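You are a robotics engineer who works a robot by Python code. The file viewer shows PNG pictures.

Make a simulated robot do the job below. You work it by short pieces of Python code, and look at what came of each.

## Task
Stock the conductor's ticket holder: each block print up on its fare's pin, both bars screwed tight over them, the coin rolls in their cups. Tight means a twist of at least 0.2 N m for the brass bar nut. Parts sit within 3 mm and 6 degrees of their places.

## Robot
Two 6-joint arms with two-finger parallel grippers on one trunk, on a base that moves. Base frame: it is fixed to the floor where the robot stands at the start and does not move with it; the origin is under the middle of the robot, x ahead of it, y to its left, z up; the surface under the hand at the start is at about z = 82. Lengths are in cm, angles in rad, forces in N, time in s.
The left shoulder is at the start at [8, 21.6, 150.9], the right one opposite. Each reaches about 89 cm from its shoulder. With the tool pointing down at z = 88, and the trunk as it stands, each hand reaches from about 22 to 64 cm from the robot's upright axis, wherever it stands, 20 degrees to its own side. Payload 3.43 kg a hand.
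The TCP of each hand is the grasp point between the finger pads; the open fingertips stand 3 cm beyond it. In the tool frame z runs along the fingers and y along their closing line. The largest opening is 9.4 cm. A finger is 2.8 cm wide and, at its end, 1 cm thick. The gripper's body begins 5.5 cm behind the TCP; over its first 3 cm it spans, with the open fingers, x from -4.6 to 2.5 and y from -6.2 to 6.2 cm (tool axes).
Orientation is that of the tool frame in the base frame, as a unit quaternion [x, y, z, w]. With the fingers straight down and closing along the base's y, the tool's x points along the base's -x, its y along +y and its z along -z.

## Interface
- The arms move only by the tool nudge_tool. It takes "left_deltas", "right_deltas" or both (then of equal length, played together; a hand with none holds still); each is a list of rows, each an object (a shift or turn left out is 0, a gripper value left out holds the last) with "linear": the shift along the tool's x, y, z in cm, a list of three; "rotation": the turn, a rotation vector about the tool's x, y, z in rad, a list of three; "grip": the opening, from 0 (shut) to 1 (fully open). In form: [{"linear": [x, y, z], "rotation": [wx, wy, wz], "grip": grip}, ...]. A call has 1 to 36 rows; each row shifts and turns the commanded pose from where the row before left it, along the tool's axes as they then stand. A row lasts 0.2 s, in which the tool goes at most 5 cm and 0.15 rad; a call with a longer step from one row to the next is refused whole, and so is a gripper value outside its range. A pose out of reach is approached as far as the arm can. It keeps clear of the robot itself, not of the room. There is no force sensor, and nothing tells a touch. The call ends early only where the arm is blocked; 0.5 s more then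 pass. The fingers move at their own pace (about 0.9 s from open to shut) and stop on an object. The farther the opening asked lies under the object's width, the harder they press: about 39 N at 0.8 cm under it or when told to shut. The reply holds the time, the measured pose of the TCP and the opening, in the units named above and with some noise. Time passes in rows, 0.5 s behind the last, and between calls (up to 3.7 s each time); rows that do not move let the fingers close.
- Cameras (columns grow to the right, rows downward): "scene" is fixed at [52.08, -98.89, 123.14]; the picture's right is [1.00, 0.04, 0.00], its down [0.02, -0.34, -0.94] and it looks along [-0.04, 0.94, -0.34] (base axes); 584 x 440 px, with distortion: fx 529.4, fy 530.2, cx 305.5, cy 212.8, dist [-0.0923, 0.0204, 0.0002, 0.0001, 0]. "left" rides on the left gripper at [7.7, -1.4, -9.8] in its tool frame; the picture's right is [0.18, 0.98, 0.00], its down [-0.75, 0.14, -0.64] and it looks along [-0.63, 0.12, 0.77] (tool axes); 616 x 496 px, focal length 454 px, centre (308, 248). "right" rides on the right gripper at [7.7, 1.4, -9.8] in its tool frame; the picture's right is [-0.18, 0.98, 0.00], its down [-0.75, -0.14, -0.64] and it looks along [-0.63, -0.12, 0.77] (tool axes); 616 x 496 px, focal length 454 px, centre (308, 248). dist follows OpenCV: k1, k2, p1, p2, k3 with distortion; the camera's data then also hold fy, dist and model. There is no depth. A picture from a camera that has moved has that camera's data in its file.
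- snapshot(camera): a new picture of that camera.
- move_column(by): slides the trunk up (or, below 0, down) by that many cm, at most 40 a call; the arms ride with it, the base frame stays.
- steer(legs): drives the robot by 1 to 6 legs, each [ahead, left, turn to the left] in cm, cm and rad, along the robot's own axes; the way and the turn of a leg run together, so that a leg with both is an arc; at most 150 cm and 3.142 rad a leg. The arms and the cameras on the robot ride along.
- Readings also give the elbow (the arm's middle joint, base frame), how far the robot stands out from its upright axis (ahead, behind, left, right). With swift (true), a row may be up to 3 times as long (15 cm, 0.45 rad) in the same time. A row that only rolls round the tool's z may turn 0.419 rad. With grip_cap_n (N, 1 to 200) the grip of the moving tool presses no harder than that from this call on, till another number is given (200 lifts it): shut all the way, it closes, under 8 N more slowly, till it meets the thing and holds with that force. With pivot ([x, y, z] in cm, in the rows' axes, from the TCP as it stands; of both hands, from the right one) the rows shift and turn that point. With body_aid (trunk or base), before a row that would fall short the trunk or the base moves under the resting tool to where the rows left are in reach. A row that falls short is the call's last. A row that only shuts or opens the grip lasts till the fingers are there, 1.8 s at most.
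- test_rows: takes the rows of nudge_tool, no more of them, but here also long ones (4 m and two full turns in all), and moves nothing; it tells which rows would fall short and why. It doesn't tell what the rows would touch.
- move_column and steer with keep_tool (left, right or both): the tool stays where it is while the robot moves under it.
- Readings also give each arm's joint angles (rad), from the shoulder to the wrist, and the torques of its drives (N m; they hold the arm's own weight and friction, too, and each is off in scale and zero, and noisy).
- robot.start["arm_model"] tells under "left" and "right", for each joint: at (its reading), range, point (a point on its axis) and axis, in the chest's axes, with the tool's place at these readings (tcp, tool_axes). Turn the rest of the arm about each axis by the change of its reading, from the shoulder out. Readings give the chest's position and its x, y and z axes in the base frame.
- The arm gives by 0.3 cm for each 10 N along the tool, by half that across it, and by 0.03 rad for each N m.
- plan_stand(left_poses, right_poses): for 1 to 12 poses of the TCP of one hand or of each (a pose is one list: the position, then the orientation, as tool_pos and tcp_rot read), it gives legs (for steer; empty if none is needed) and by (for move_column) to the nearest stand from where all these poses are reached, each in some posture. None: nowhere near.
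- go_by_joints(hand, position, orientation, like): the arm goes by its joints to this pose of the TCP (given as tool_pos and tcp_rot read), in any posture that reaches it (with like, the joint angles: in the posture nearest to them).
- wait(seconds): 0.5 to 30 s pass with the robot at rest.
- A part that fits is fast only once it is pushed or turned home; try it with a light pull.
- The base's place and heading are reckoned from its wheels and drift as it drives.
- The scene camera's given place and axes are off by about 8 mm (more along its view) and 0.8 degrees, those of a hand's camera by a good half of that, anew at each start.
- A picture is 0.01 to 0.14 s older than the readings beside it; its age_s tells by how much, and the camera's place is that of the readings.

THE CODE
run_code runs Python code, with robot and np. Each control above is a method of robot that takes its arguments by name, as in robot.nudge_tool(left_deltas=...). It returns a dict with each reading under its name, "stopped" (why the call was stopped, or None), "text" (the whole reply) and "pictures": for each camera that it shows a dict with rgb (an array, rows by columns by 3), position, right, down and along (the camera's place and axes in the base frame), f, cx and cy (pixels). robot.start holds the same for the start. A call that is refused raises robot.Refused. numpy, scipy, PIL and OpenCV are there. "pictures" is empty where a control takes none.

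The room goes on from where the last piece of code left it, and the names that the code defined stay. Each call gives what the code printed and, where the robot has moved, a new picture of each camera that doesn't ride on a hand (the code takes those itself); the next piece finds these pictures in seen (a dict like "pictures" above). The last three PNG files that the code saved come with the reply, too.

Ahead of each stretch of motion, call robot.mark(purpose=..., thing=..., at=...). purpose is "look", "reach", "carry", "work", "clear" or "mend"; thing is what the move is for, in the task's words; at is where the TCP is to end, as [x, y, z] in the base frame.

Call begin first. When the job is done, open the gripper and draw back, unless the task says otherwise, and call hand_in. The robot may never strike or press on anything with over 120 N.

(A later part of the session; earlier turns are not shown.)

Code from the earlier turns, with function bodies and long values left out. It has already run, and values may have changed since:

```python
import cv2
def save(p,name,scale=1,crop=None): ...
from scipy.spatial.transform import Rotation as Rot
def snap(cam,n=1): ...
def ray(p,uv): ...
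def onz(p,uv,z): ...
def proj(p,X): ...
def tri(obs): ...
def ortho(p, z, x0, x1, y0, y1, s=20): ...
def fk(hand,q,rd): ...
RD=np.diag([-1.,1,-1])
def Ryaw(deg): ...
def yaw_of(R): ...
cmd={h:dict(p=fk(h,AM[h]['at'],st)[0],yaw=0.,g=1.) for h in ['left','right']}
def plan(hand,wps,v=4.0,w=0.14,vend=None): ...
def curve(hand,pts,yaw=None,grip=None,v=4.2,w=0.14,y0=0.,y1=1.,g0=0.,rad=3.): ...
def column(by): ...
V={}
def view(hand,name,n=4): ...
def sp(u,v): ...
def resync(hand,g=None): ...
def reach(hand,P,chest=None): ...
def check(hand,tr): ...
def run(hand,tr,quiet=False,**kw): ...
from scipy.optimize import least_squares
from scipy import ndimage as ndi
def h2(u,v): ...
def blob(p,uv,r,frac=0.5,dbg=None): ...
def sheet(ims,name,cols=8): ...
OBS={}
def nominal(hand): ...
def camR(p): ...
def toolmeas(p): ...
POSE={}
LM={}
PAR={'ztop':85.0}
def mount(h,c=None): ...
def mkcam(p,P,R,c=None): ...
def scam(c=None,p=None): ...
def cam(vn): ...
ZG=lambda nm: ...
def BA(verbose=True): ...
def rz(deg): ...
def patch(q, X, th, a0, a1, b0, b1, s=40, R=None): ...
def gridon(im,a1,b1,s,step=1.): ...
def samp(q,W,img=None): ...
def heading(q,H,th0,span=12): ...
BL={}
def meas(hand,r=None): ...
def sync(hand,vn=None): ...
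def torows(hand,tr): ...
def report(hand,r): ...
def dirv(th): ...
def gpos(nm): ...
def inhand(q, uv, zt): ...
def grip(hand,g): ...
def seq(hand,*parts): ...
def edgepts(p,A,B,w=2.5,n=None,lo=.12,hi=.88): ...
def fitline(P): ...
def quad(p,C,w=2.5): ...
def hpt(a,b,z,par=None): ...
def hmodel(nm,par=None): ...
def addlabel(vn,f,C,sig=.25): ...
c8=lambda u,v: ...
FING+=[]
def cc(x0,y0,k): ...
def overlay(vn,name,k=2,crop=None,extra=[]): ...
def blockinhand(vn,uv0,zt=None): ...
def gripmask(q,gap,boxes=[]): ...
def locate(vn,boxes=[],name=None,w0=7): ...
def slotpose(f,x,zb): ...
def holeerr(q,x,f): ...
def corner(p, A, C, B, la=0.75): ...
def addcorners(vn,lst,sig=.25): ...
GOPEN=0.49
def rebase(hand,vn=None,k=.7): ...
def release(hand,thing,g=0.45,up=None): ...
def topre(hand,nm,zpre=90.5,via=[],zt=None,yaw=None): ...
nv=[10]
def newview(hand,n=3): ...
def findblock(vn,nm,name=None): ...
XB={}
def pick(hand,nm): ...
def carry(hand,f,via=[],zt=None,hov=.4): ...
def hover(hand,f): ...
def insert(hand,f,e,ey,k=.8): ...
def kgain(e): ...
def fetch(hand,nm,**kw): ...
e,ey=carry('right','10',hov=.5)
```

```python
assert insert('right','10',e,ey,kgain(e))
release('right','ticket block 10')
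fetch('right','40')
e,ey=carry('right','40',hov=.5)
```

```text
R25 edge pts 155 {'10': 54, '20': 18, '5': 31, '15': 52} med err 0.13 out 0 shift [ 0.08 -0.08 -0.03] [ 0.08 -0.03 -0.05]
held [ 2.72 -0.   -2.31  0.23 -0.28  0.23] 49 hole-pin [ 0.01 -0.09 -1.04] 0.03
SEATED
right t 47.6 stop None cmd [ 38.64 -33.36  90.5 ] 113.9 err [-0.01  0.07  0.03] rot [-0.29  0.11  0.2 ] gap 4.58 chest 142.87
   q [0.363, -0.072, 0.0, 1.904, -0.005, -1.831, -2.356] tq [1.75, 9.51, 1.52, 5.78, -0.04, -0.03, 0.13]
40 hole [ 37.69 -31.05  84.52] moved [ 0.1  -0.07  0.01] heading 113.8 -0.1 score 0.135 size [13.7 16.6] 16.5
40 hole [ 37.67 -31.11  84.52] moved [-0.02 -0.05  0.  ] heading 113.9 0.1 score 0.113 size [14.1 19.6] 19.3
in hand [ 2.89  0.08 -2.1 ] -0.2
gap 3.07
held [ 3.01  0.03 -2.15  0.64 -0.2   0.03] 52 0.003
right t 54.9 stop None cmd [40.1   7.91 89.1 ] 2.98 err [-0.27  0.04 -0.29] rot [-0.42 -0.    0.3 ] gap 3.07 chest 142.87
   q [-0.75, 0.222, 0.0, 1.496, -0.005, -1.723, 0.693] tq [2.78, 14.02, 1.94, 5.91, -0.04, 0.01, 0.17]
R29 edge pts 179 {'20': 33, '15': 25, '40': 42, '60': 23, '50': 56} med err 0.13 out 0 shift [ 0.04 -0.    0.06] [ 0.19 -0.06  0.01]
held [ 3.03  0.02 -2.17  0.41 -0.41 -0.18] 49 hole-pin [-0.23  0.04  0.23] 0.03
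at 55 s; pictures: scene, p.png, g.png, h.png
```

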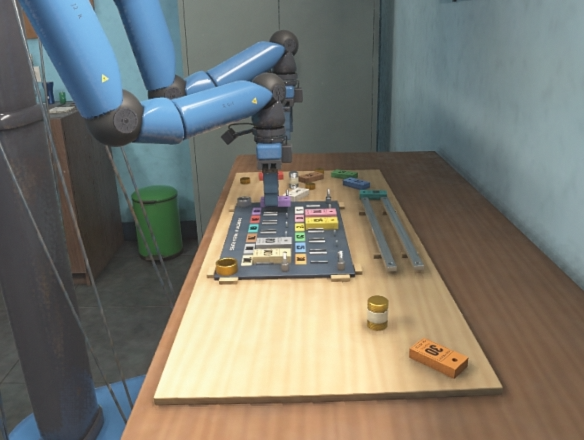

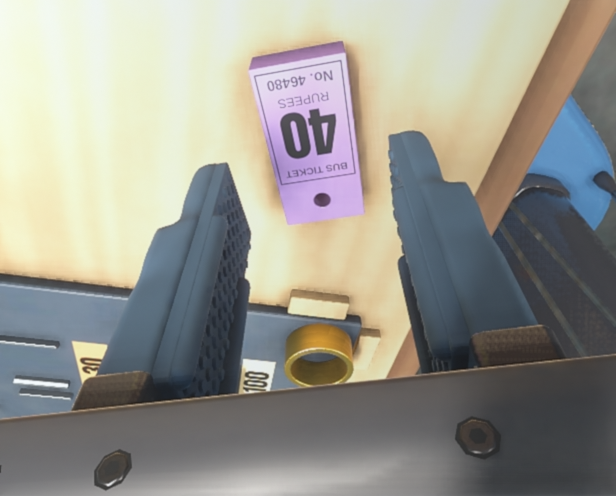

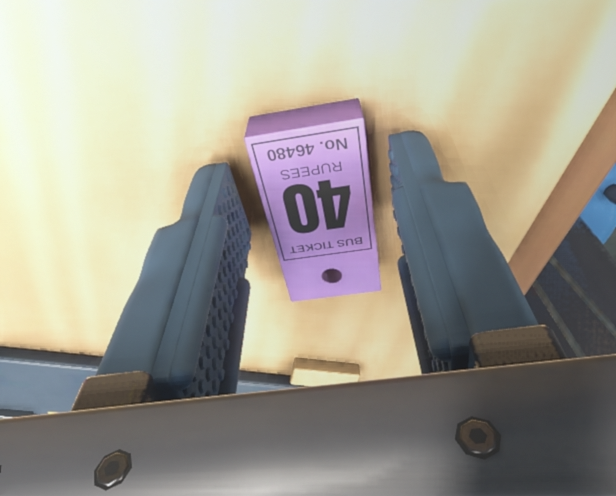

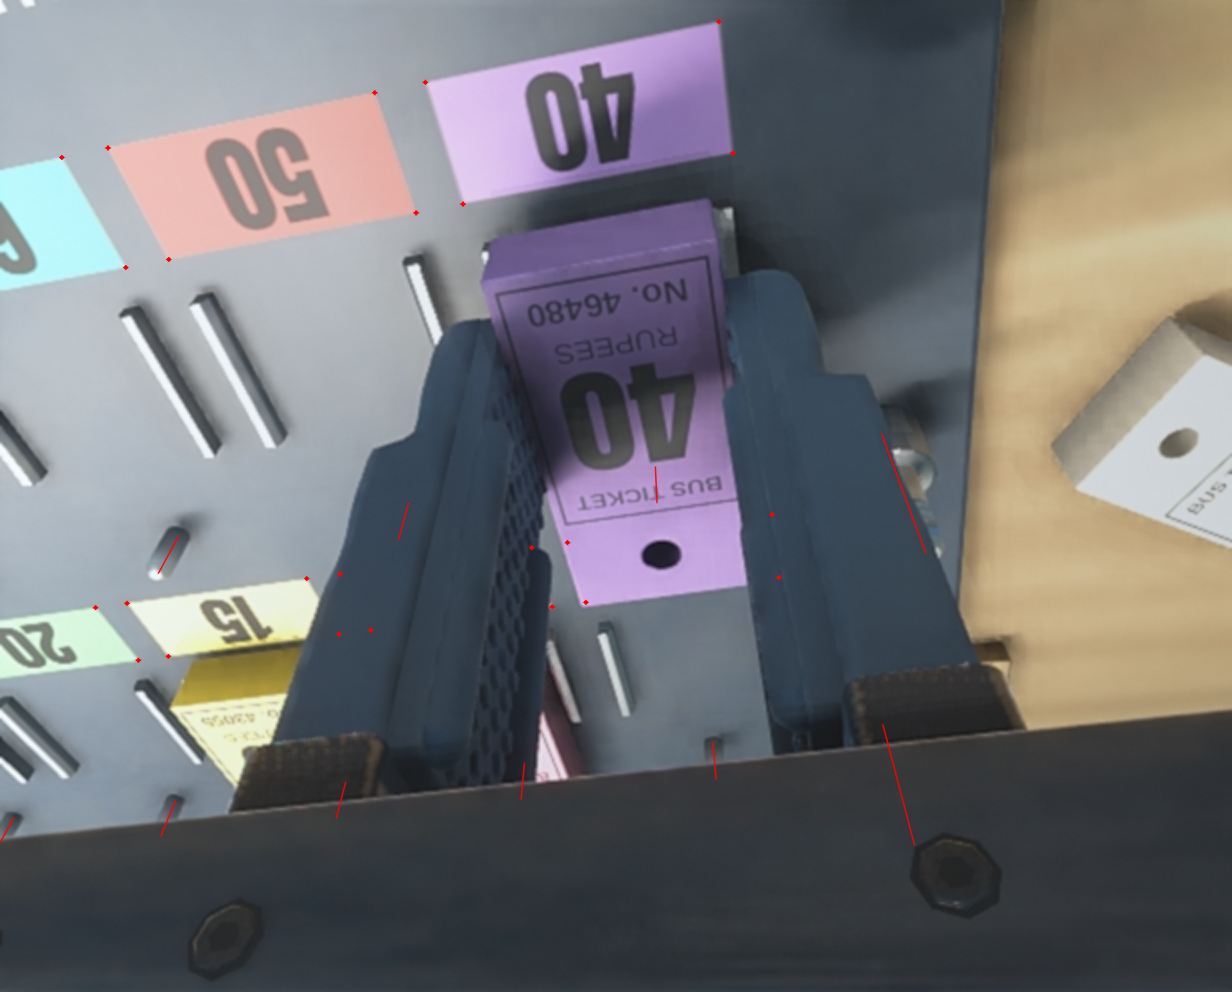

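```python
assert insert('right','40',e,ey,kgain(e))
release('right','ticket block 40')
rebase('right',k=.6)
P,t=gpos('30'); c=cmd['right']['p']
robot.mark(purpose='reach',thing='ticket block 30',at=P.tolist())
tr=curve('right',[[c[0],c[1],94],[P[0],P[1],95.5]],yaw=t,grip=GOPEN,y0=.1,g0=.2); print(check('right',tr))
run('right',tr)
vn=newview('right'); H,t,s,uv=findblock(vn,'30'); BL['30']=(H,t); save(V[vn],'p.png',1)
S2=snap('scene',12); save(S2,'s2.png',8,(225,160,400,215))
q=cam('R29'); uv=blob(V['R29'],h2(1178,442),9)[0]; H5=onz(q,uv,PAR['ztop']); print(H5)
A=onz(q,h2(1168,517),PAR['ztop']);B=onz(q,h2(1232,452),PAR['ztop']); print(np.degrees(np.arctan2(*(B-A)[1::-1])))
sheet([gridon(patch(cam(v),H5,-140,-6,2,-2.5,2.5,70),2,2.5,70) for v in ('R29','L0')]+[gridon(patch(scam(p=S2),H5,-140,-6,2,-2.5,2.5,70),2,2.5,70)],'a.png',3)
```

```text
R30 edge pts 185 {'15': 25, '20': 27, '40': 42, '5': 17, '60': 18, '50': 56} med err 0.13 out 0 shift [ 0.   -0.06  0.02] [ 0.09  0.03 -0.03]
held [ 3.03  0.01 -2.16  0.36 -0.47 -0.23] 49 hole-pin [-0.06 -0.03 -1.  ] 0.03
SEATED
(np.float64(67.26195312852363), np.float64(1.9035710843066447))
right t 60.6 stop None cmd [ 65.2  -44.55  95.5 ] -42.9 err [-0.14 -0.    0.01] rot [-0.01 -0.03  0.42] gap 4.57 chest 142.87
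   q [0.382, 0.876, 0.0, 0.607, 0.0, -1.484, 0.36] tq [1.4, 23.56, 1.61, 5.86, -0.2, -0.24, 0.22]
30 hole [ 67.13 -46.31  84.52] moved [0.02 0.01 0.01] heading -42.3 0.6 score 0.141 size [12.1 13.2] 13.2
[43.3  17.58 84.52]
153.79250122555376
at 61 s; pictures: scene, p.png, s2.png, a.png
```

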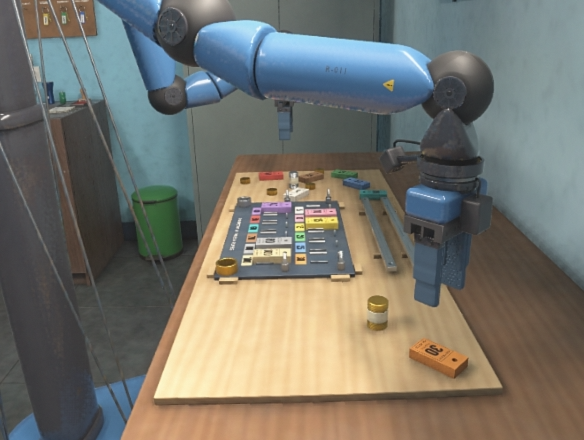

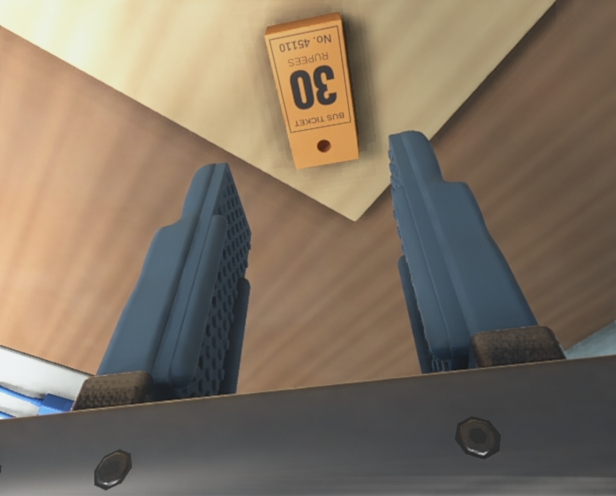

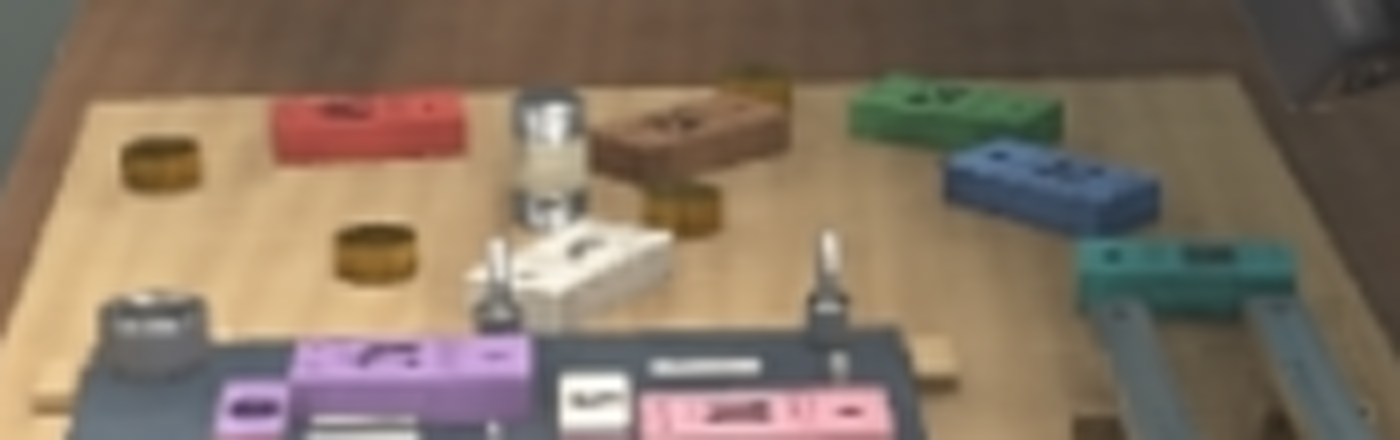

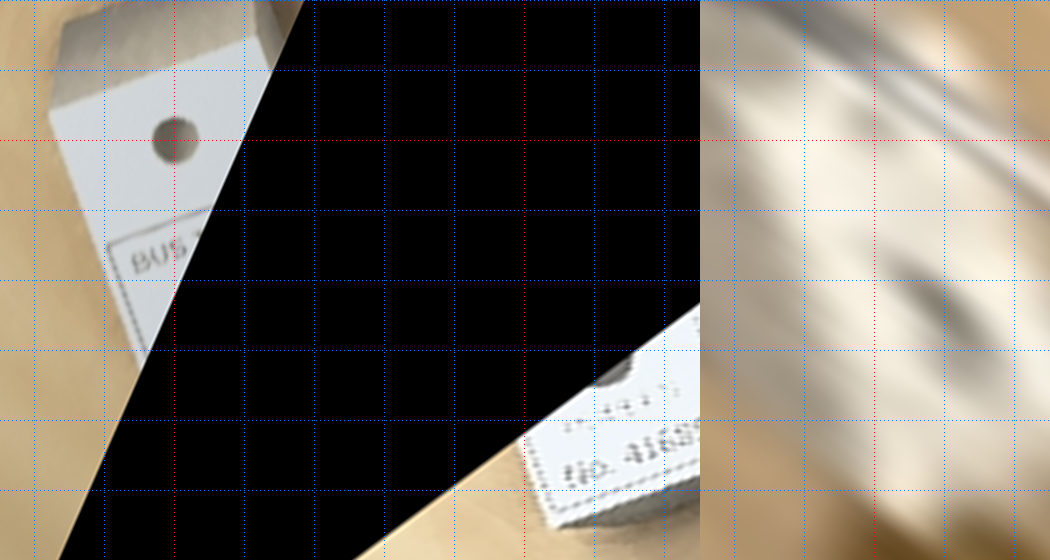

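```python
def ang(A,B): return np.degrees(np.arctan2(*(B-A)[1::-1]))
zt=PAR['ztop']; q=cam('L1')
print('50',ang(onz(q,h2(389,112),zt),onz(q,h2(523,112),zt))-90)
q=cam('L0'); print('60',ang(onz(q,h2(15,445),zt),onz(q,h2(101,457),zt))+90,heading(q,LM['h60'],180,20))
sc=scam(p=S2); c=cc(225,160,8); H25=onz(sc,c(997,155),zt); print('25',H25,ang(onz(sc,c(1068,168),zt),H25),onz(q,h2(325,447),zt),onz(q,h2(343,461),zt))
print('5',heading(cam('R29'),H5,-119,8))
print('nuts',onz(sc,c(162,146),84.4),onz(sc,c(376,235),84.4),LM['n1'],LM['n2'])
print('silver roll',tri([(cam('L0'),h2(181,115)),(cam('L1'),h2(48,226)),(sc,c(548,95))]))
BL['50']=(LM['h50'].copy(),round(ang(onz(cam('L1'),h2(389,112),zt),onz(cam('L1'),h2(523,112),zt))-90,1)); BL['5']=(H5,-119.); BL['70']=(LM['h70'].copy(),44.1); BL['20']=(LM['h20'].copy(),-29.1)
P,t=gpos('50'); robot.mark(purpose='reach',thing='ticket block 50',at=P.tolist())
rebase('left'); tr=curve('left',[P+[0,0,6.5],P+[0,0,3.8]],yaw=t,grip=GOPEN); print(check('left',tr))
run('left',tr)
vn=newview('left'); H,t,s,uv=findblock(vn,'50'); save(V[vn],'p.png',2)
```

```text
50 10.320246097104317
60 179.58917730575513 (np.float64(175.9999999999991), np.float32(0.028851012))
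25 [57.29 29.57 84.52] 146.07157416012052 [57.09 30.62 84.52] [57.72 31.35 84.52]
5 (np.float64(-120.0000000000004), np.float32(0.022684583))
nuts [30.38 31.41 84.4 ] [38.34 21.75 84.4 ] [47.41 26.52 84.4 ] [49.48 40.32 84.3 ]
silver roll (array([43.18, 27.35, 87.15]), [array([-1. ,  0.5]), array([1.7, 1. ]), array([-0.3,  0.1])])
(np.float64(44.80960512772351), np.float64(1.9872445729045685))
left t 62.1 stop None cmd [36.31 35.34 90.5 ] 10.3 err [-0.01  0.07 -0.17] rot [ 0.11  0.18 -0.3 ] gap 4.66 chest 142.87
   q [0.452, -0.106, 0.0, 1.932, -0.003, -1.827, -0.278] tq [0.17, 7.49, 0.33, 6.38, 0.01, -0.01, -0.09]
50 hole [38.91 35.85 84.52] moved [0.04 0.04 0.  ] heading 8.9 -1.4 score 0.14 size [12.9 15.5] 15.1
at 62 s; pictures: scene, p.png
```

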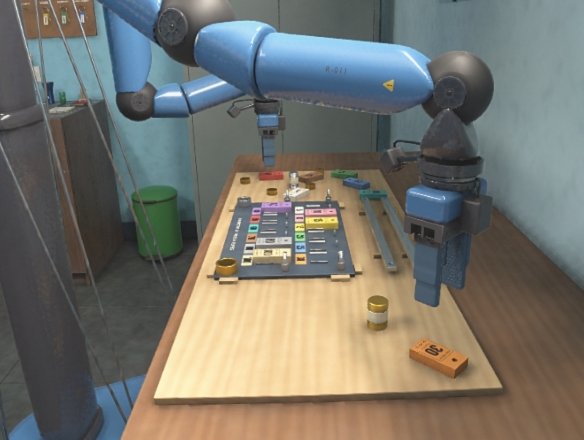

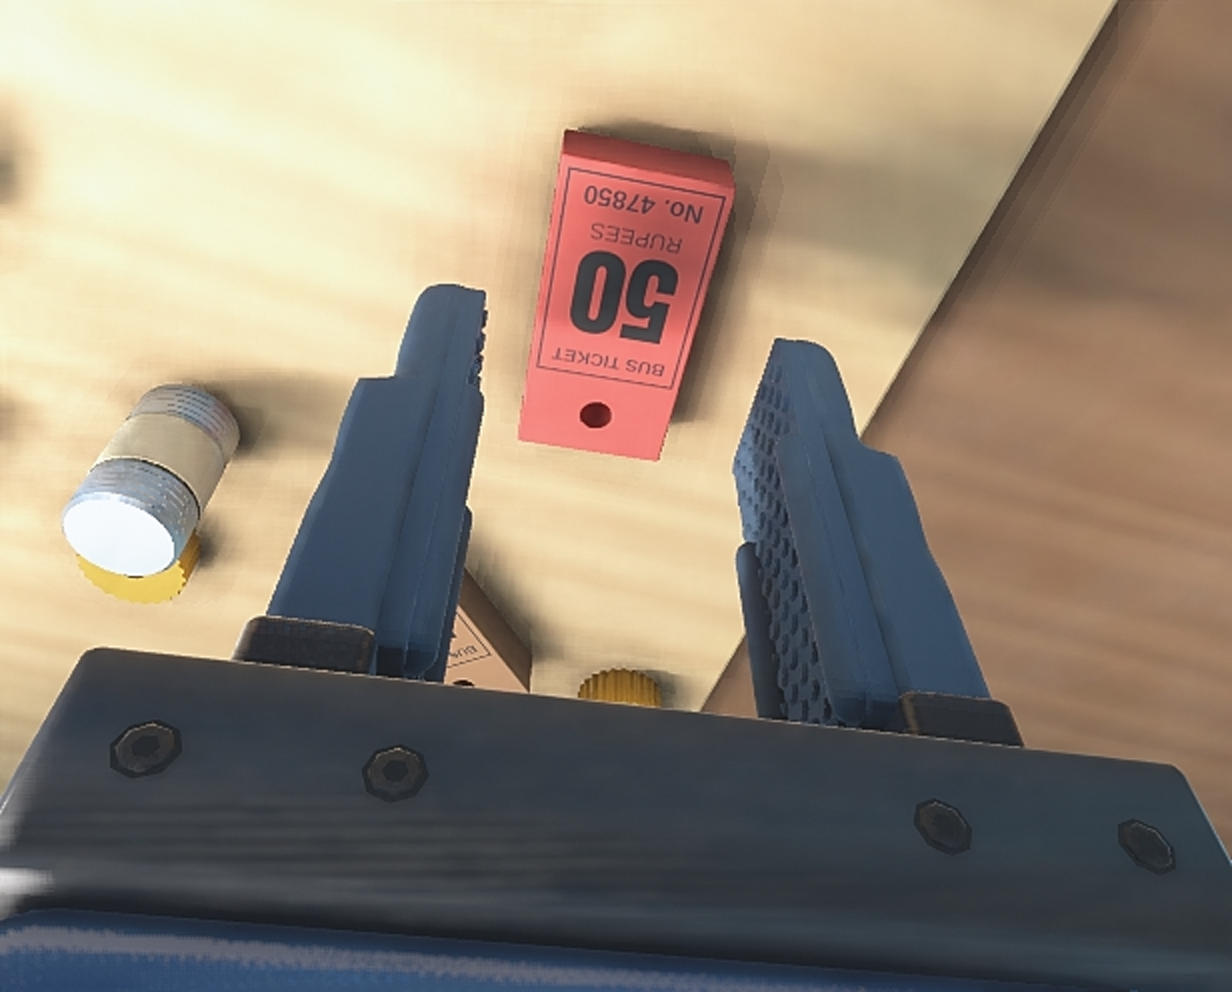

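```python
FING+=[('left',4.66,1,1,h2(776,338),.7),('left',4.66,-1,1,h2(733,470),1.),('left',4.66,1,-1,h2(485,291),.7)]
OBS[vn,'h50']=(uv,.25); OBS['R29','h5']=(blob(V['R29'],h2(1178,442),9)[0],.3); LM['h5']=H5
addcorners('R29',[('40',0),('40',1),('40',2),('40',3),('50',0),('50',1),('50',2),('50',3),('60',1),('60',2),('15',0),('20',1),('20',2)])
addcorners('R24',[('15',0),('15',1),('10',0),('10',2),('10',3),('5',2),('5',3),('20',1),('20',2)])
OBS['R24','P5']=(h2(916,434),.7); OBS['R24','P20']=(h2(143,544),.7); LM['P5']=hmodel('P5')
BA(); H,t,s,uv=findblock(vn,'50'); BL['50']=(H,t)
def fingermask(q,gap):
    m=np.zeros((496,616),np.uint8); q0=mkcam(dict(hand=q['hand'],rgb=None),np.zeros(3),np.eye(3))
    for s in (1,-1):
        C=np.array([[x,y,z] for x in (-1.5,1.75) for y in (s*(gap/2-.03),s*(gap/2+1.5)) for z in (-5,2.2)]); cv2.fillConvexPoly(m,cv2.convexHull(proj(q0,C).astype(np.int32)),1)
    return m
def blockinhand(vn,uv0,zt=None):
    p=V[vn]; q=mkcam(p,np.zeros(3),RD); zt=-2.3 if zt is None else zt
    H=onz(q,uv0,zt); flip=H[0]<0; U=proj(q,[H,H+[0,.33,0]]); uv,wh=blob(p,uv0,np.linalg.norm(U[1]-U[0])*.95); g=p['rgb'].astype(np.float32).mean(2)
    H=onz(q,uv,zt); th=heading(q,H,180 if flip else 0,4)[0]; m=fingermask(q,3.1)
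    segs=[((-5.18,-1.3),(-5.18,1.3)),((-.97,-1.3),(-.97,1.3)),((-5.05,-1.43),(-1.1,-1.43)),((-5.05,1.43),(-1.1,1.43))]; pts=[]
    for A,B in segs:
        for t in np.linspace(0,1,16):
            M=np.array(A)*(1-t)+np.array(B)*t; n=np.array([1.,0]) if A[0]==B[0] else np.array([0,1.]); s=np.linspace(-.11,.11,45)
            W=np.c_[M+s[:,None]*n,0*s]@rz(th).T+H; val,u=samp(q,W,g); val=ndi.gaussian_filter1d(val,3); k=val.argmin()
            if u[k,1]<2 or m[int(u[k,1]),int(u[k,0])]: continue
            if 3<k<41 and min(val[0],val[-1])-val[k]>5: pts.append((u[k],n,M@n))
    U=np.array([a for a,_,_ in pts]);N=np.array([a for _,a,_ in pts]);D=np.array([a for _,_,a in pts])
    def toblock(x,U):
        R=Rot.from_euler('zyx',x[3:6],degrees=True).as_matrix(); d=ray(q,U)@R; o=(q['position']-x[:3])@R; return (o+d*(-o[2]/d[:,2])[:,None])[:,:2]
    def res(x): return np.r_[((toblock(x,U)*N).sum(1)-D)/.015,toblock(x,uv)[0]/.006,x[4:6]/1.5]
    s=least_squares(res,np.r_[H,th,0,0],loss='soft_l1'); return s.x,len(pts),np.sqrt(np.mean(s.fun[:-4]**2))*.015,H,uv
print(blockinhand('R29',XB['right'][1],-2.2)[:3])
pick('left','50')
e,ey=carry('left','50',hov=.7)
```

```text
40 0 [0.27 0.07]; 40 1 [-0.14  0.11]; 40 2 [-0.15 -0.12]; 40 3 [ 0.34 -0.31]; 50 0 [-0.58 -0.19]; 50 1 [-0.02 -0.35]; 50 2 [-0.01 -0.01]; 50 3 [-0.3   0.24]; 60 1 [ 0.1  -0.09]; 60 2 [ 0.05 -0.07]; 15 0 [-0.1 -0.1]; 20 1 [ 0.18 -0.11]; 20 2 [0.39 0.21]; 15 0 [-0.09  0.09]; 15 1 [0.07 0.09]; 10 0 [0.1  0.26]; 10 2 [-0.41 -0.14]; 10 3 [ 0.18 -0.28]; 5 2 [-0.21 -0.06]; 5 3 [ 0.41 -0.28]; 20 1 [0.1  0.06]; 20 2 [0.01 0.01]; L0 6 rms 0.05 pose (array([0.  , 0.02, 0.02]), array([ 0.01, -0.02,  0.01])) []
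L1 5 rms 0.02 pose (array([ 0.01, -0.  , -0.  ]), array([-0.  ,  0.  , -0.01])) []
L32 1 rms 0.02 pose (array([-0.02, -0.03, -0.02]), array([-0.  ,  0.01, -0.  ])) []
R0 3 rms 0.07 pose (array([ 0.01, -0.01,  0.01]), array([-0.01, -0.01,  0.  ])) []
R1 3 rms 0.17 pose (array([0.04, 0.02, 0.02]), array([ 0.01, -0.03,  0.  ])) []
R11 3 rms 0.03 pose (array([ 0.  , -0.01, -0.06]), array([0., 0., 0.])) []
R2 25 rms 0.25 pose (array([-0.03, -0.06,  0.01]), array([ 0.01,  0.04, -0.03])) []
R24 11 rms 0.21 pose (array([ 0.  , -0.06,  0.06]), array([ 0.02,  0.03, -0.01])) []
R29 14 rms 0.09 pose (array([0.02, 0.03, 0.02]), array([ 0.02, -0.02, -0.01])) []
R3 10 rms 0.11 pose (array([0.01, 0.02, 0.04]), array([-0.05, -0.05,  0.03])) []
R4 2 rms 0.07 pose (array([ 0.01,  0.05, -0.02]), array([ 0.03,  0.02, -0.02])) []
R7 23 rms 0.31 pose (array([-0.04,  0.09, -0.06]), array([-0.01, -0.01,  0.05])) []
R8 14 rms 0.23 pose (array([-0.02, -0.04, -0.01]), array([-0.03,  0.02, -0.01])) []
S0 27 rms 0.25 pose None []
right [-0.15 -0.23  0.88] [-0.13  0.01 -0.1 ] 0.002 +- [0.05 0.02 0.06] [0.08 0.07 0.06]
left [ 0.77 -0.16 -0.35] [-0.21 -0.21  0.22] -0.0017 +- [0.09 0.1  0.1 ] [0.25 0.33 0.14]
scene [ 0.17 -0.68 -0.53] [ 0.04 -0.18  0.94] 0.0 +- [0.17 0.17 0.19] [0.08 0.1  0.14]
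[1.39 0.1 ] {'alab': np.float64(-6.642), 'bs': np.float64(16.797), 'drow': np.float64(9.207), 'hth': np.float64(3.665), 'hx': np.float64(43.891), 'hy': np.float64(-4.355), 'la': np.float64(1.831), 'lb': np.float64(4.231), 'pitch': np.float64(5.0), 'zpin': np.float64(85.004), 'zpl': np.float64(83.91), 'zstud': np.float64(87.159), 'ztop': np.float64(84.473)} cost 43.5 485
50 hole [38.88 35.83 84.47] moved [ 0.01  0.02 -0.04] heading 8.9 -1.4 score 0.135 size [12.9 15.5] 15.1
(array([ 3.04,  0.01, -2.19,  0.45, -0.32, -0.14]), 50, np.float64(0.003888423917587262))
50 hole [38.88 35.9  84.47] moved [-0.01  0.07  0.  ] heading 8.8 -0.1 score 0.119 size [13.5 17.9] 17.5
in hand [ 2.65 -0.06 -2.29] -0.5
gap 3.1
held [ 2.66 -0.04 -2.34 -0.87  0.21 -0.39] 55 0.005
left t 66.8 stop None cmd [40.76  2.96 89.45] 4.54 err [-0.21  0.03  0.12] rot [ 0.02  0.16 -0.1 ] gap 3.08 chest 142.87
   q [-0.52, 0.058, 0.0, 1.731, 0.0, -1.791, 0.597] tq [0.27, 9.93, 0.14, 6.66, -0.04, 0.07, -0.06]
L35 edge pts 204 {'20': 56, '15': 21, '40': 56, '60': 15, '50': 56} med err 0.15 out 0 shift [-0.05 -0.07  0.06] [ 0.24 -0.15  0.06]
held [ 2.67 -0.03 -2.35 -0.76  0.13 -0.42] 55 hole-pin [-0.27 -0.03  0.9 ] 0.07
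at 67 s; pictures: scene, g.png, h.png
```

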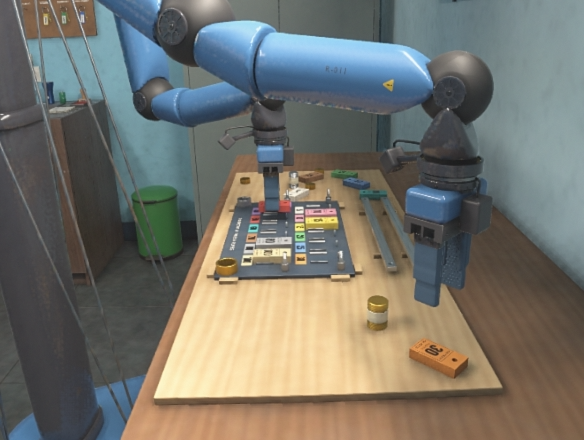

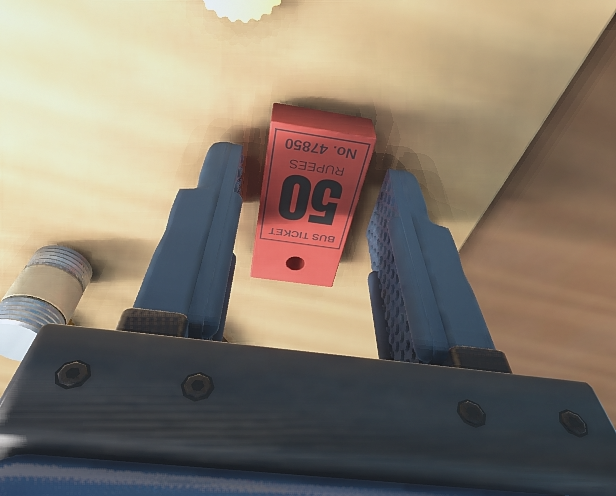

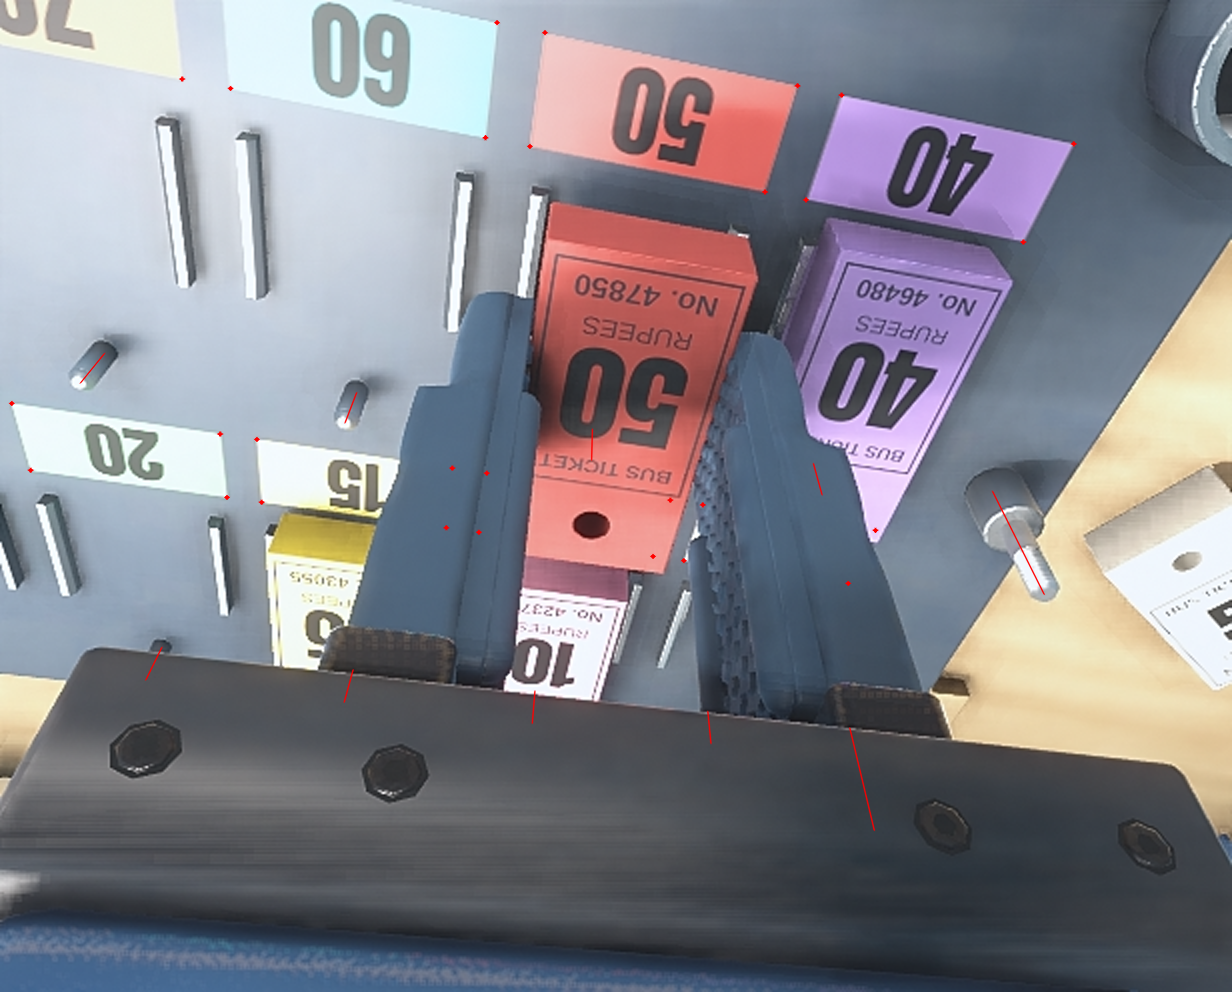

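```python
vn='L35'
addcorners(vn,[(f,i) for f in ('40','50','20') for i in range(4)]+[('60',1),('60',2),('60',3),('70',2),('15',0)])
for nm,g,s in [('P70',(79,383),.8),('P60',(345,423),.8),('T0l',(1044,592),.8)]: OBS[vn,nm]=(h2(*g),s); LM.setdefault(nm,hmodel(nm))
OBS[vn,'h5']=(blob(V[vn],h2(1186,561),7)[0],.4)
print(); BA(False); print(POSE[vn][:3],POSE[vn][3:]*57.3)
e,ey=hover('left','50')
assert insert('left','50',e,ey,kgain(e))
```

```text
40 0 [0.11 0.24]; 40 1 [-0.05  0.01]; 40 2 [ 0.17 -0.26]; 40 3 [ 0.53 -0.12]; 50 0 [-0.45  0.19]; 50 1 [0.13 0.09]; 50 2 [-0.07 -0.14]; 50 3 [-0.46 -0.1 ]; 20 0 [-0.2 -0.1]; 20 1 [ 0.28 -0.09]; 20 2 [ 0.05 -0.05]; 20 3 [-0.07  0.21]; 60 1 [0.17 0.22]; 60 2 [0.06 0.09]; 60 3 [-0.47  0.26]; 70 2 [0.32 0.45]; 15 0 [-0.14 -0.17]; 
right [-0.15 -0.23  0.88] [-0.12  0.02 -0.08] 0.0017 +- [0.05 0.02 0.06] [0.07 0.06 0.05]
left [ 0.85 -0.22 -0.36] [-0.45 -0.07  0.3 ] 0.0007 +- [0.06 0.03 0.08] [0.14 0.11 0.08]
scene [ 0.14 -0.71 -0.54] [ 0.05 -0.16  0.94] 0.0 +- [0.16 0.17 0.19] [0.08 0.09 0.14]
[1.39 0.1 ] {'alab': np.float64(-6.64), 'bs': np.float64(16.798), 'drow': np.float64(9.204), 'hth': np.float64(3.653), 'hx': np.float64(43.892), 'hy': np.float64(-4.346), 'la': np.float64(1.831), 'lb': np.float64(4.234), 'pitch': np.float64(5.002), 'zpin': np.float64(85.01), 'zpl': np.float64(83.913), 'zstud': np.float64(87.147), 'ztop': np.float64(84.465)} cost 49.8 539
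[-0.03 -0.04  0.04] [ 0.02 -0.02 -0.02]
L36 edge pts 206 {'20': 56, '15': 21, '40': 56, '60': 17, '50': 56} med err 0.13 out 0 shift [-0.03 -0.05  0.05] [ 0.06 -0.03 -0.  ]
held [ 2.65 -0.04 -2.31 -0.73 -0.06 -0.21] 55 hole-pin [-0.28 -0.04  0.91] 0.04
L37 edge pts 197 {'15': 21, '20': 39, '40': 56, '10': 11, '60': 14, '50': 56} med err 0.15 out 0 shift [-0.03 -0.06  0.05] [ 0.1  -0.21 -0.01]
held [ 2.64 -0.04 -2.31 -0.71 -0.04 -0.23] 54 hole-pin [ 0.07 -0.06 -1.08] 0.07
SEATED
at 68 s; pictures: scene, h.png
```

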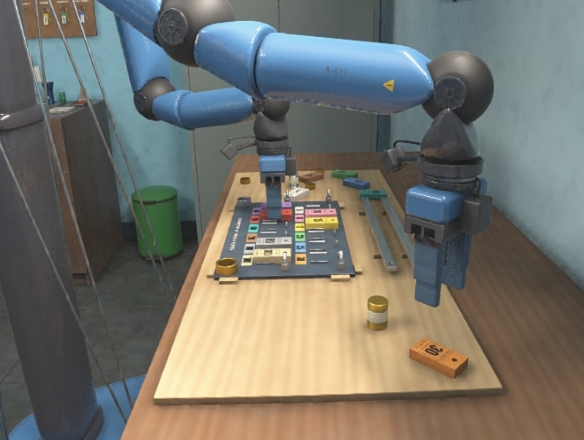

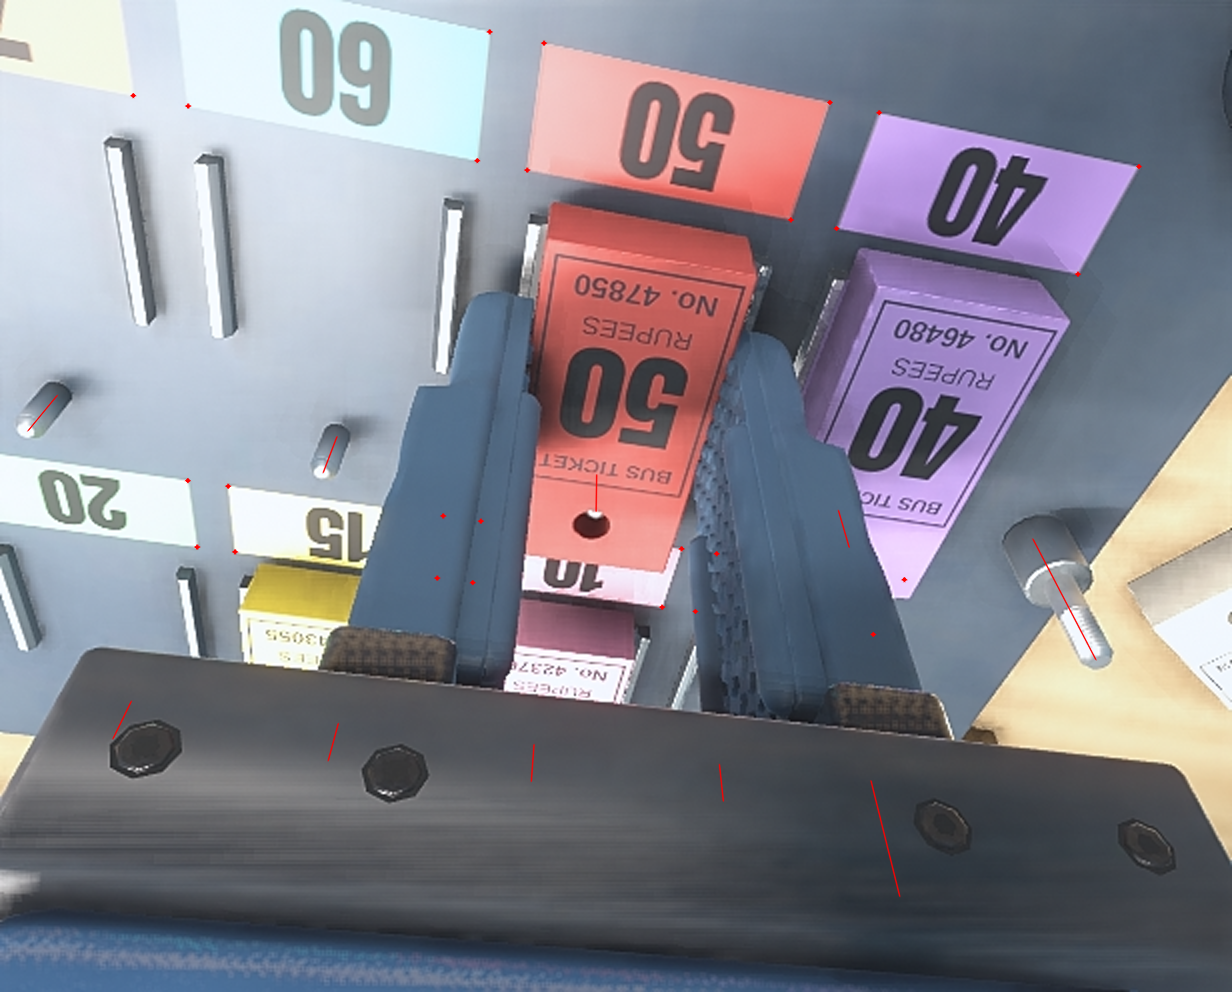

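```python
release('left','ticket block 50',.42)
fetch('left','70')
e,ey=carry('left','70',hov=.5)
```

```text
left t 71.6 stop None cmd [47.1  33.61 90.5 ] 44.1 err [-0.04 -0.05 -0.07] rot [0.09 0.12 0.13] gap 4.59 chest 142.89
   q [0.297, 0.152, 0.0, 1.641, -0.002, -1.794, 0.475] tq [-0.37, 11.29, 0.17, 6.47, -0.1, 0.09, -0.03]
70 hole [48.98 35.5  84.47] moved [ 0.02  0.07 -0.05] heading 43.8 -0.3 score 0.136 size [12.8 16.5] 14.3
70 hole [49.08 35.49 84.47] moved [ 0.09 -0.    0.  ] heading 43.7 -0.1 score 0.143 size [14.1 18.9] 16.4
in hand [ 2.43 -0.08 -2.33] -0.4
gap 3.09
held [ 2.47  0.02 -2.32  0.5  -0.21  0.11] 57 0.006
left t 77.5 stop None cmd [41.58 -7.   89.23] 3.16 err [-0.14 -0.08  0.12] rot [ 0.13  0.23 -0.07] gap 3.09 chest 142.85
   q [-0.709, 0.239, 0.0, 1.492, 0.002, -1.737, 0.763] tq [0.5, 13.07, 0.22, 6.61, 0.01, -0.05, -0.08]
L41 edge pts 304 {'80': 37, '5': 29, '70': 56, '10': 20, '25': 17, '60': 56, '30': 42, '50': 31, '100': 16} med err 0.09 out 1 shift [ 0.01 -0.02  0.1 ] [-0.03 -0.05  0.05]
held [ 2.46  0.   -2.3   0.28 -0.21 -0.11] 55 hole-pin [-0.18 -0.09  0.78] -0.18
at 78 s; pictures: scene, p.png, g.png, h.png
```

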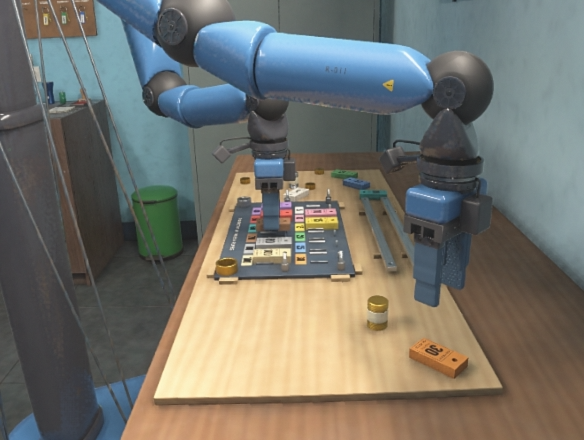

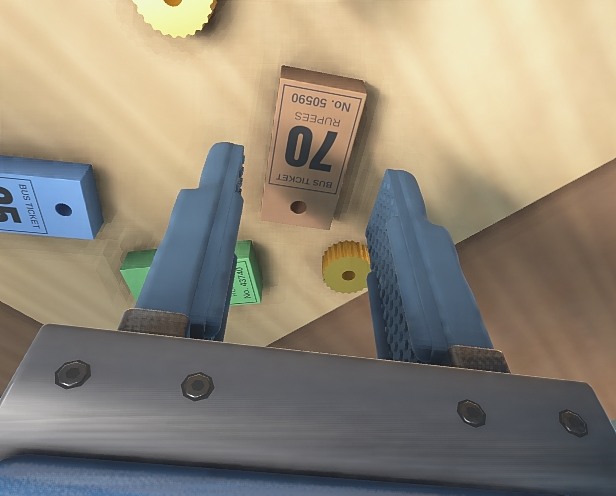

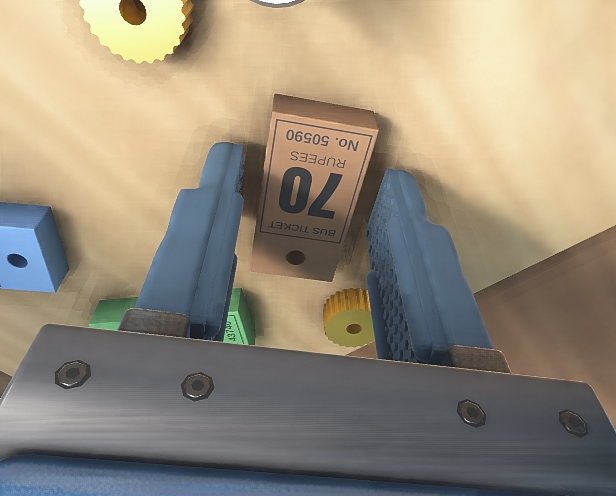

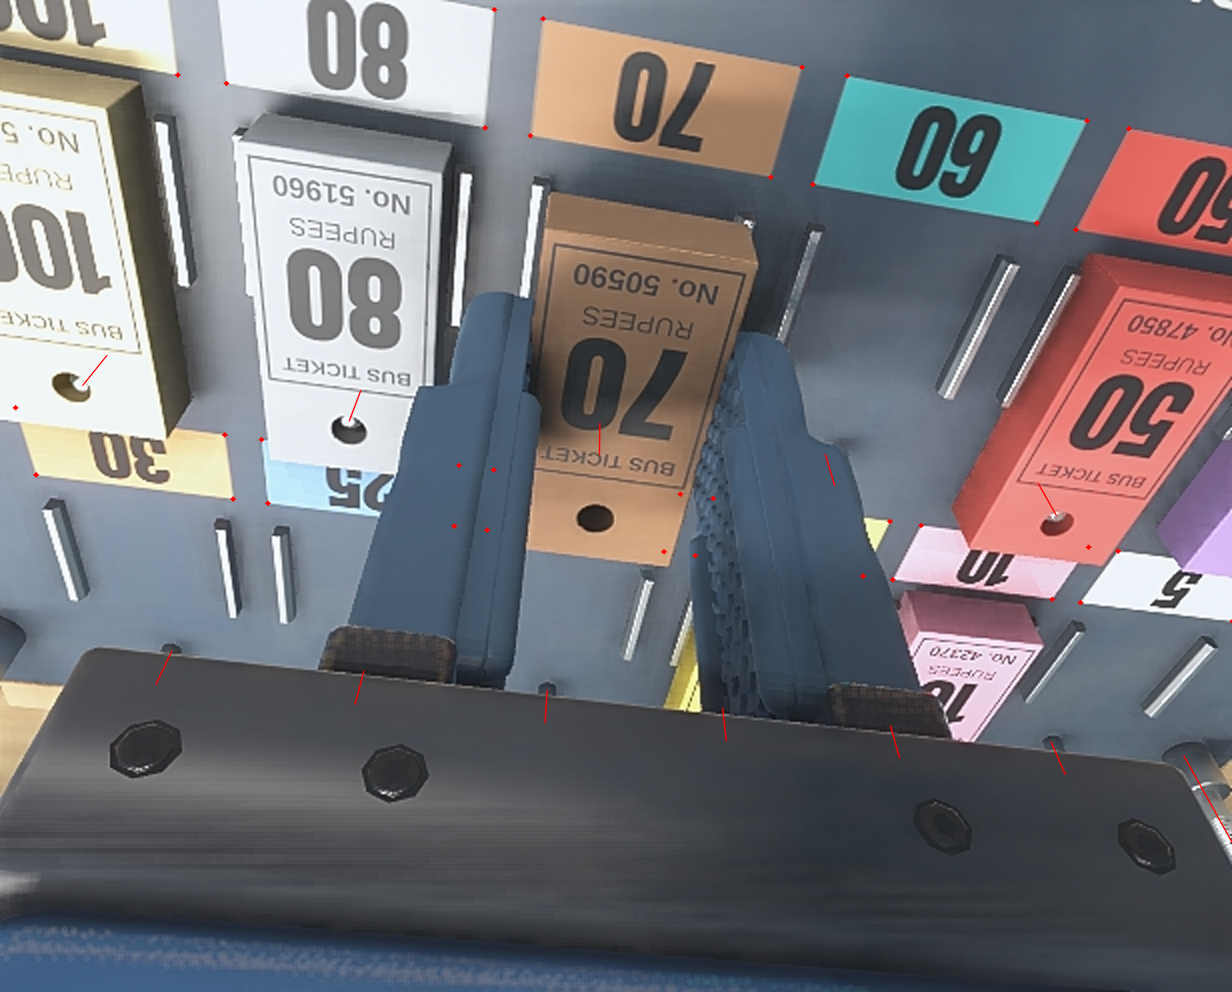

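```python
assert insert('left','70',e,ey,kgain(e))
q=cam('L38'); uv=blob(V['L38'],np.array([63,209.]),7.5)[0]; H25=onz(q,uv,PAR['ztop']); t25=heading(q,H25,140,20); print(H25,t25); BL['25']=(H25,t25[0]); BL['60']=(LM['h60'].copy(),178.)
BL['20']=(LM['h20'].copy(),-29.1)
def rect(C,t,a0,a1,b0,b1,n=15):
    s=np.linspace(0,1,n); P=[[a0+(a1-a0)*k,b] for k in s for b in (b0,b1)]+[[a,b0+(b1-b0)*k] for k in s for a in (a0,a1)]
    return np.array(P)@rz(t)[:2,:2].T+np.array(C)[:2]
def circ(C,r): a=np.linspace(0,6.283,40); return np.array(C)[:2]+r*np.c_[np.cos(a),np.sin(a)]
TH={k:rect(BL[k][0],BL[k][1],-5.4,1,-1.6,1.6) for k in ('20','25','60','5')}
TH.update(n1=circ(LM['n1'],1.3),n2=circ(LM['n2'],1.3),n3=circ([30.4,31.4],1.3),n4=circ([38.3,21.75],1.3),roll=circ([43.18,27.35],1.3),barA=rect([61.2,-3.4],3.66,-.8,.8,-18,18,60),barB=rect(LM['barB_l'],3.66,-.8,.8,-34,1.2,60),plate=rect([PAR['hx'],PAR['hy']],3.66,-12,11,-18.6,18.6,60))
def room(P,t,gap,skip):
    F=np.vstack([rect(P,t,-1.45,1.45,s*gap/2,s*(gap/2+1.15)) for s in (1,-1)])
    return {k:round(float(np.linalg.norm(F[:,None]-v[None],axis=2).min()),2) for k,v in TH.items() if k!=skip and np.linalg.norm(F[:,None]-v[None],axis=2).min()<4}
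for k in ('20','25','60','5'): print(k,gpos(k),room(*gpos(k),4.6,k))
```

```text
L42 edge pts 293 {'80': 41, '20': 12, '5': 23, '70': 56, '10': 21, '25': 19, '60': 56, '30': 31, '50': 20, '100': 14} med err 0.1 out 3 shift [-0.05 -0.04 -0.  ] [-0.07 -0.03  0.03]
held [ 2.46 -0.   -2.29  0.21 -0.23 -0.22] 56 hole-pin [ 0.08 -0.08 -1.16] -0.22
SEATED
[57.34 29.66 84.47] (np.float64(138.99999999999892), np.float32(0.051837873))
20 (array([55.87, 36.53, 86.7 ]), -29.1) {'25': 2.49}
25 (array([59.31, 27.95, 86.7 ]), np.float64(138.99999999999892)) {'20': 2.92, '60': 3.63}
60 (array([62.9 , 19.25, 86.7 ]), 178.0) {'25': 2.47, 'barA': 1.33, 'barB': 0.77}
5 (array([44.56, 19.86, 86.7 ]), -119.0) {'n4': 1.65, 'roll': 3.35, 'plate': 2.43}
at 79 s; pictures: scene, h.png
```

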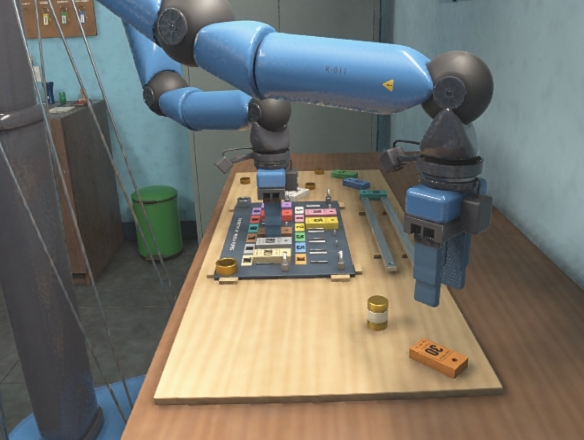

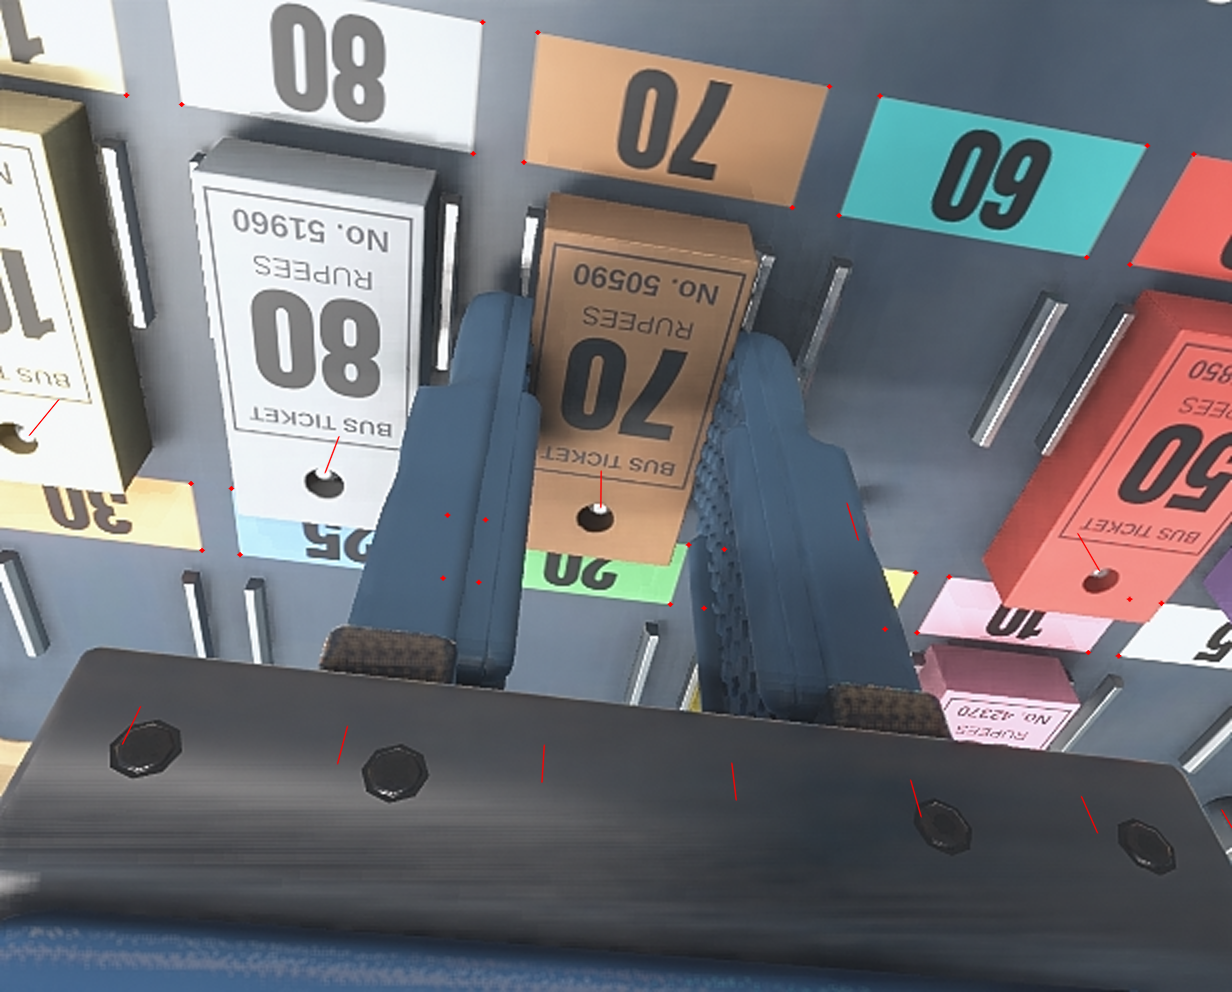

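```python
release('left','ticket block 70',.42)
fetch('left','20')
e,ey=carry('left','20',hov=.45)
```

```text
left t 82.9 stop None cmd [55.87 36.53 90.5 ] -29.1 err [-0.06 -0.2  -0.27] rot [ 0.21 -0.03  0.13] gap 4.57 chest 142.85
   q [0.3, 0.415, 0.0, 1.26, -0.003, -1.674, -0.806] tq [-0.41, 15.65, 0.18, 6.4, -0.14, 0.07, 0.03]
20 hole [58.21 35.2  84.47] moved [ 0.07 -0.06 -0.  ] heading -28.8 0.3 score 0.145 size [13.  15.9] 15.1
20 hole [58.16 35.21 84.47] moved [-0.04  0.01  0.  ] heading -28.8 0.0 score 0.142 size [13.7 18.4] 17.3
in hand [ 2.71 -0.06 -2.32] 0.1
gap 3.08
held [ 2.71 -0.01 -2.31 -0.2  -0.12 -0.48] 56 0.004
left t 88.7 stop None cmd [50.53 -6.42 89.17] 3.85 err [-0.01  0.36  0.1 ] rot [-0.    0.    0.05] gap 3.08 chest 142.85
   q [-0.578, 0.44, 0.0, 1.19, 0.0, -1.63, 0.646] tq [0.44, 16.4, 0.14, 6.48, 0.04, -0.06, -0.06]
L46 edge pts 163 {'10': 33, '25': 18, '20': 56, '15': 56} med err 0.09 out 0 shift [-0.05 -0.03 -0.01] [-0.04 -0.03 -0.03]
held [ 2.72 -0.02 -2.31 -0.24 -0.03 -0.33] 56 hole-pin [-0.07  0.33  0.6 ] 0.02
at 89 s; pictures: scene, p.png, g.png, h.png
```

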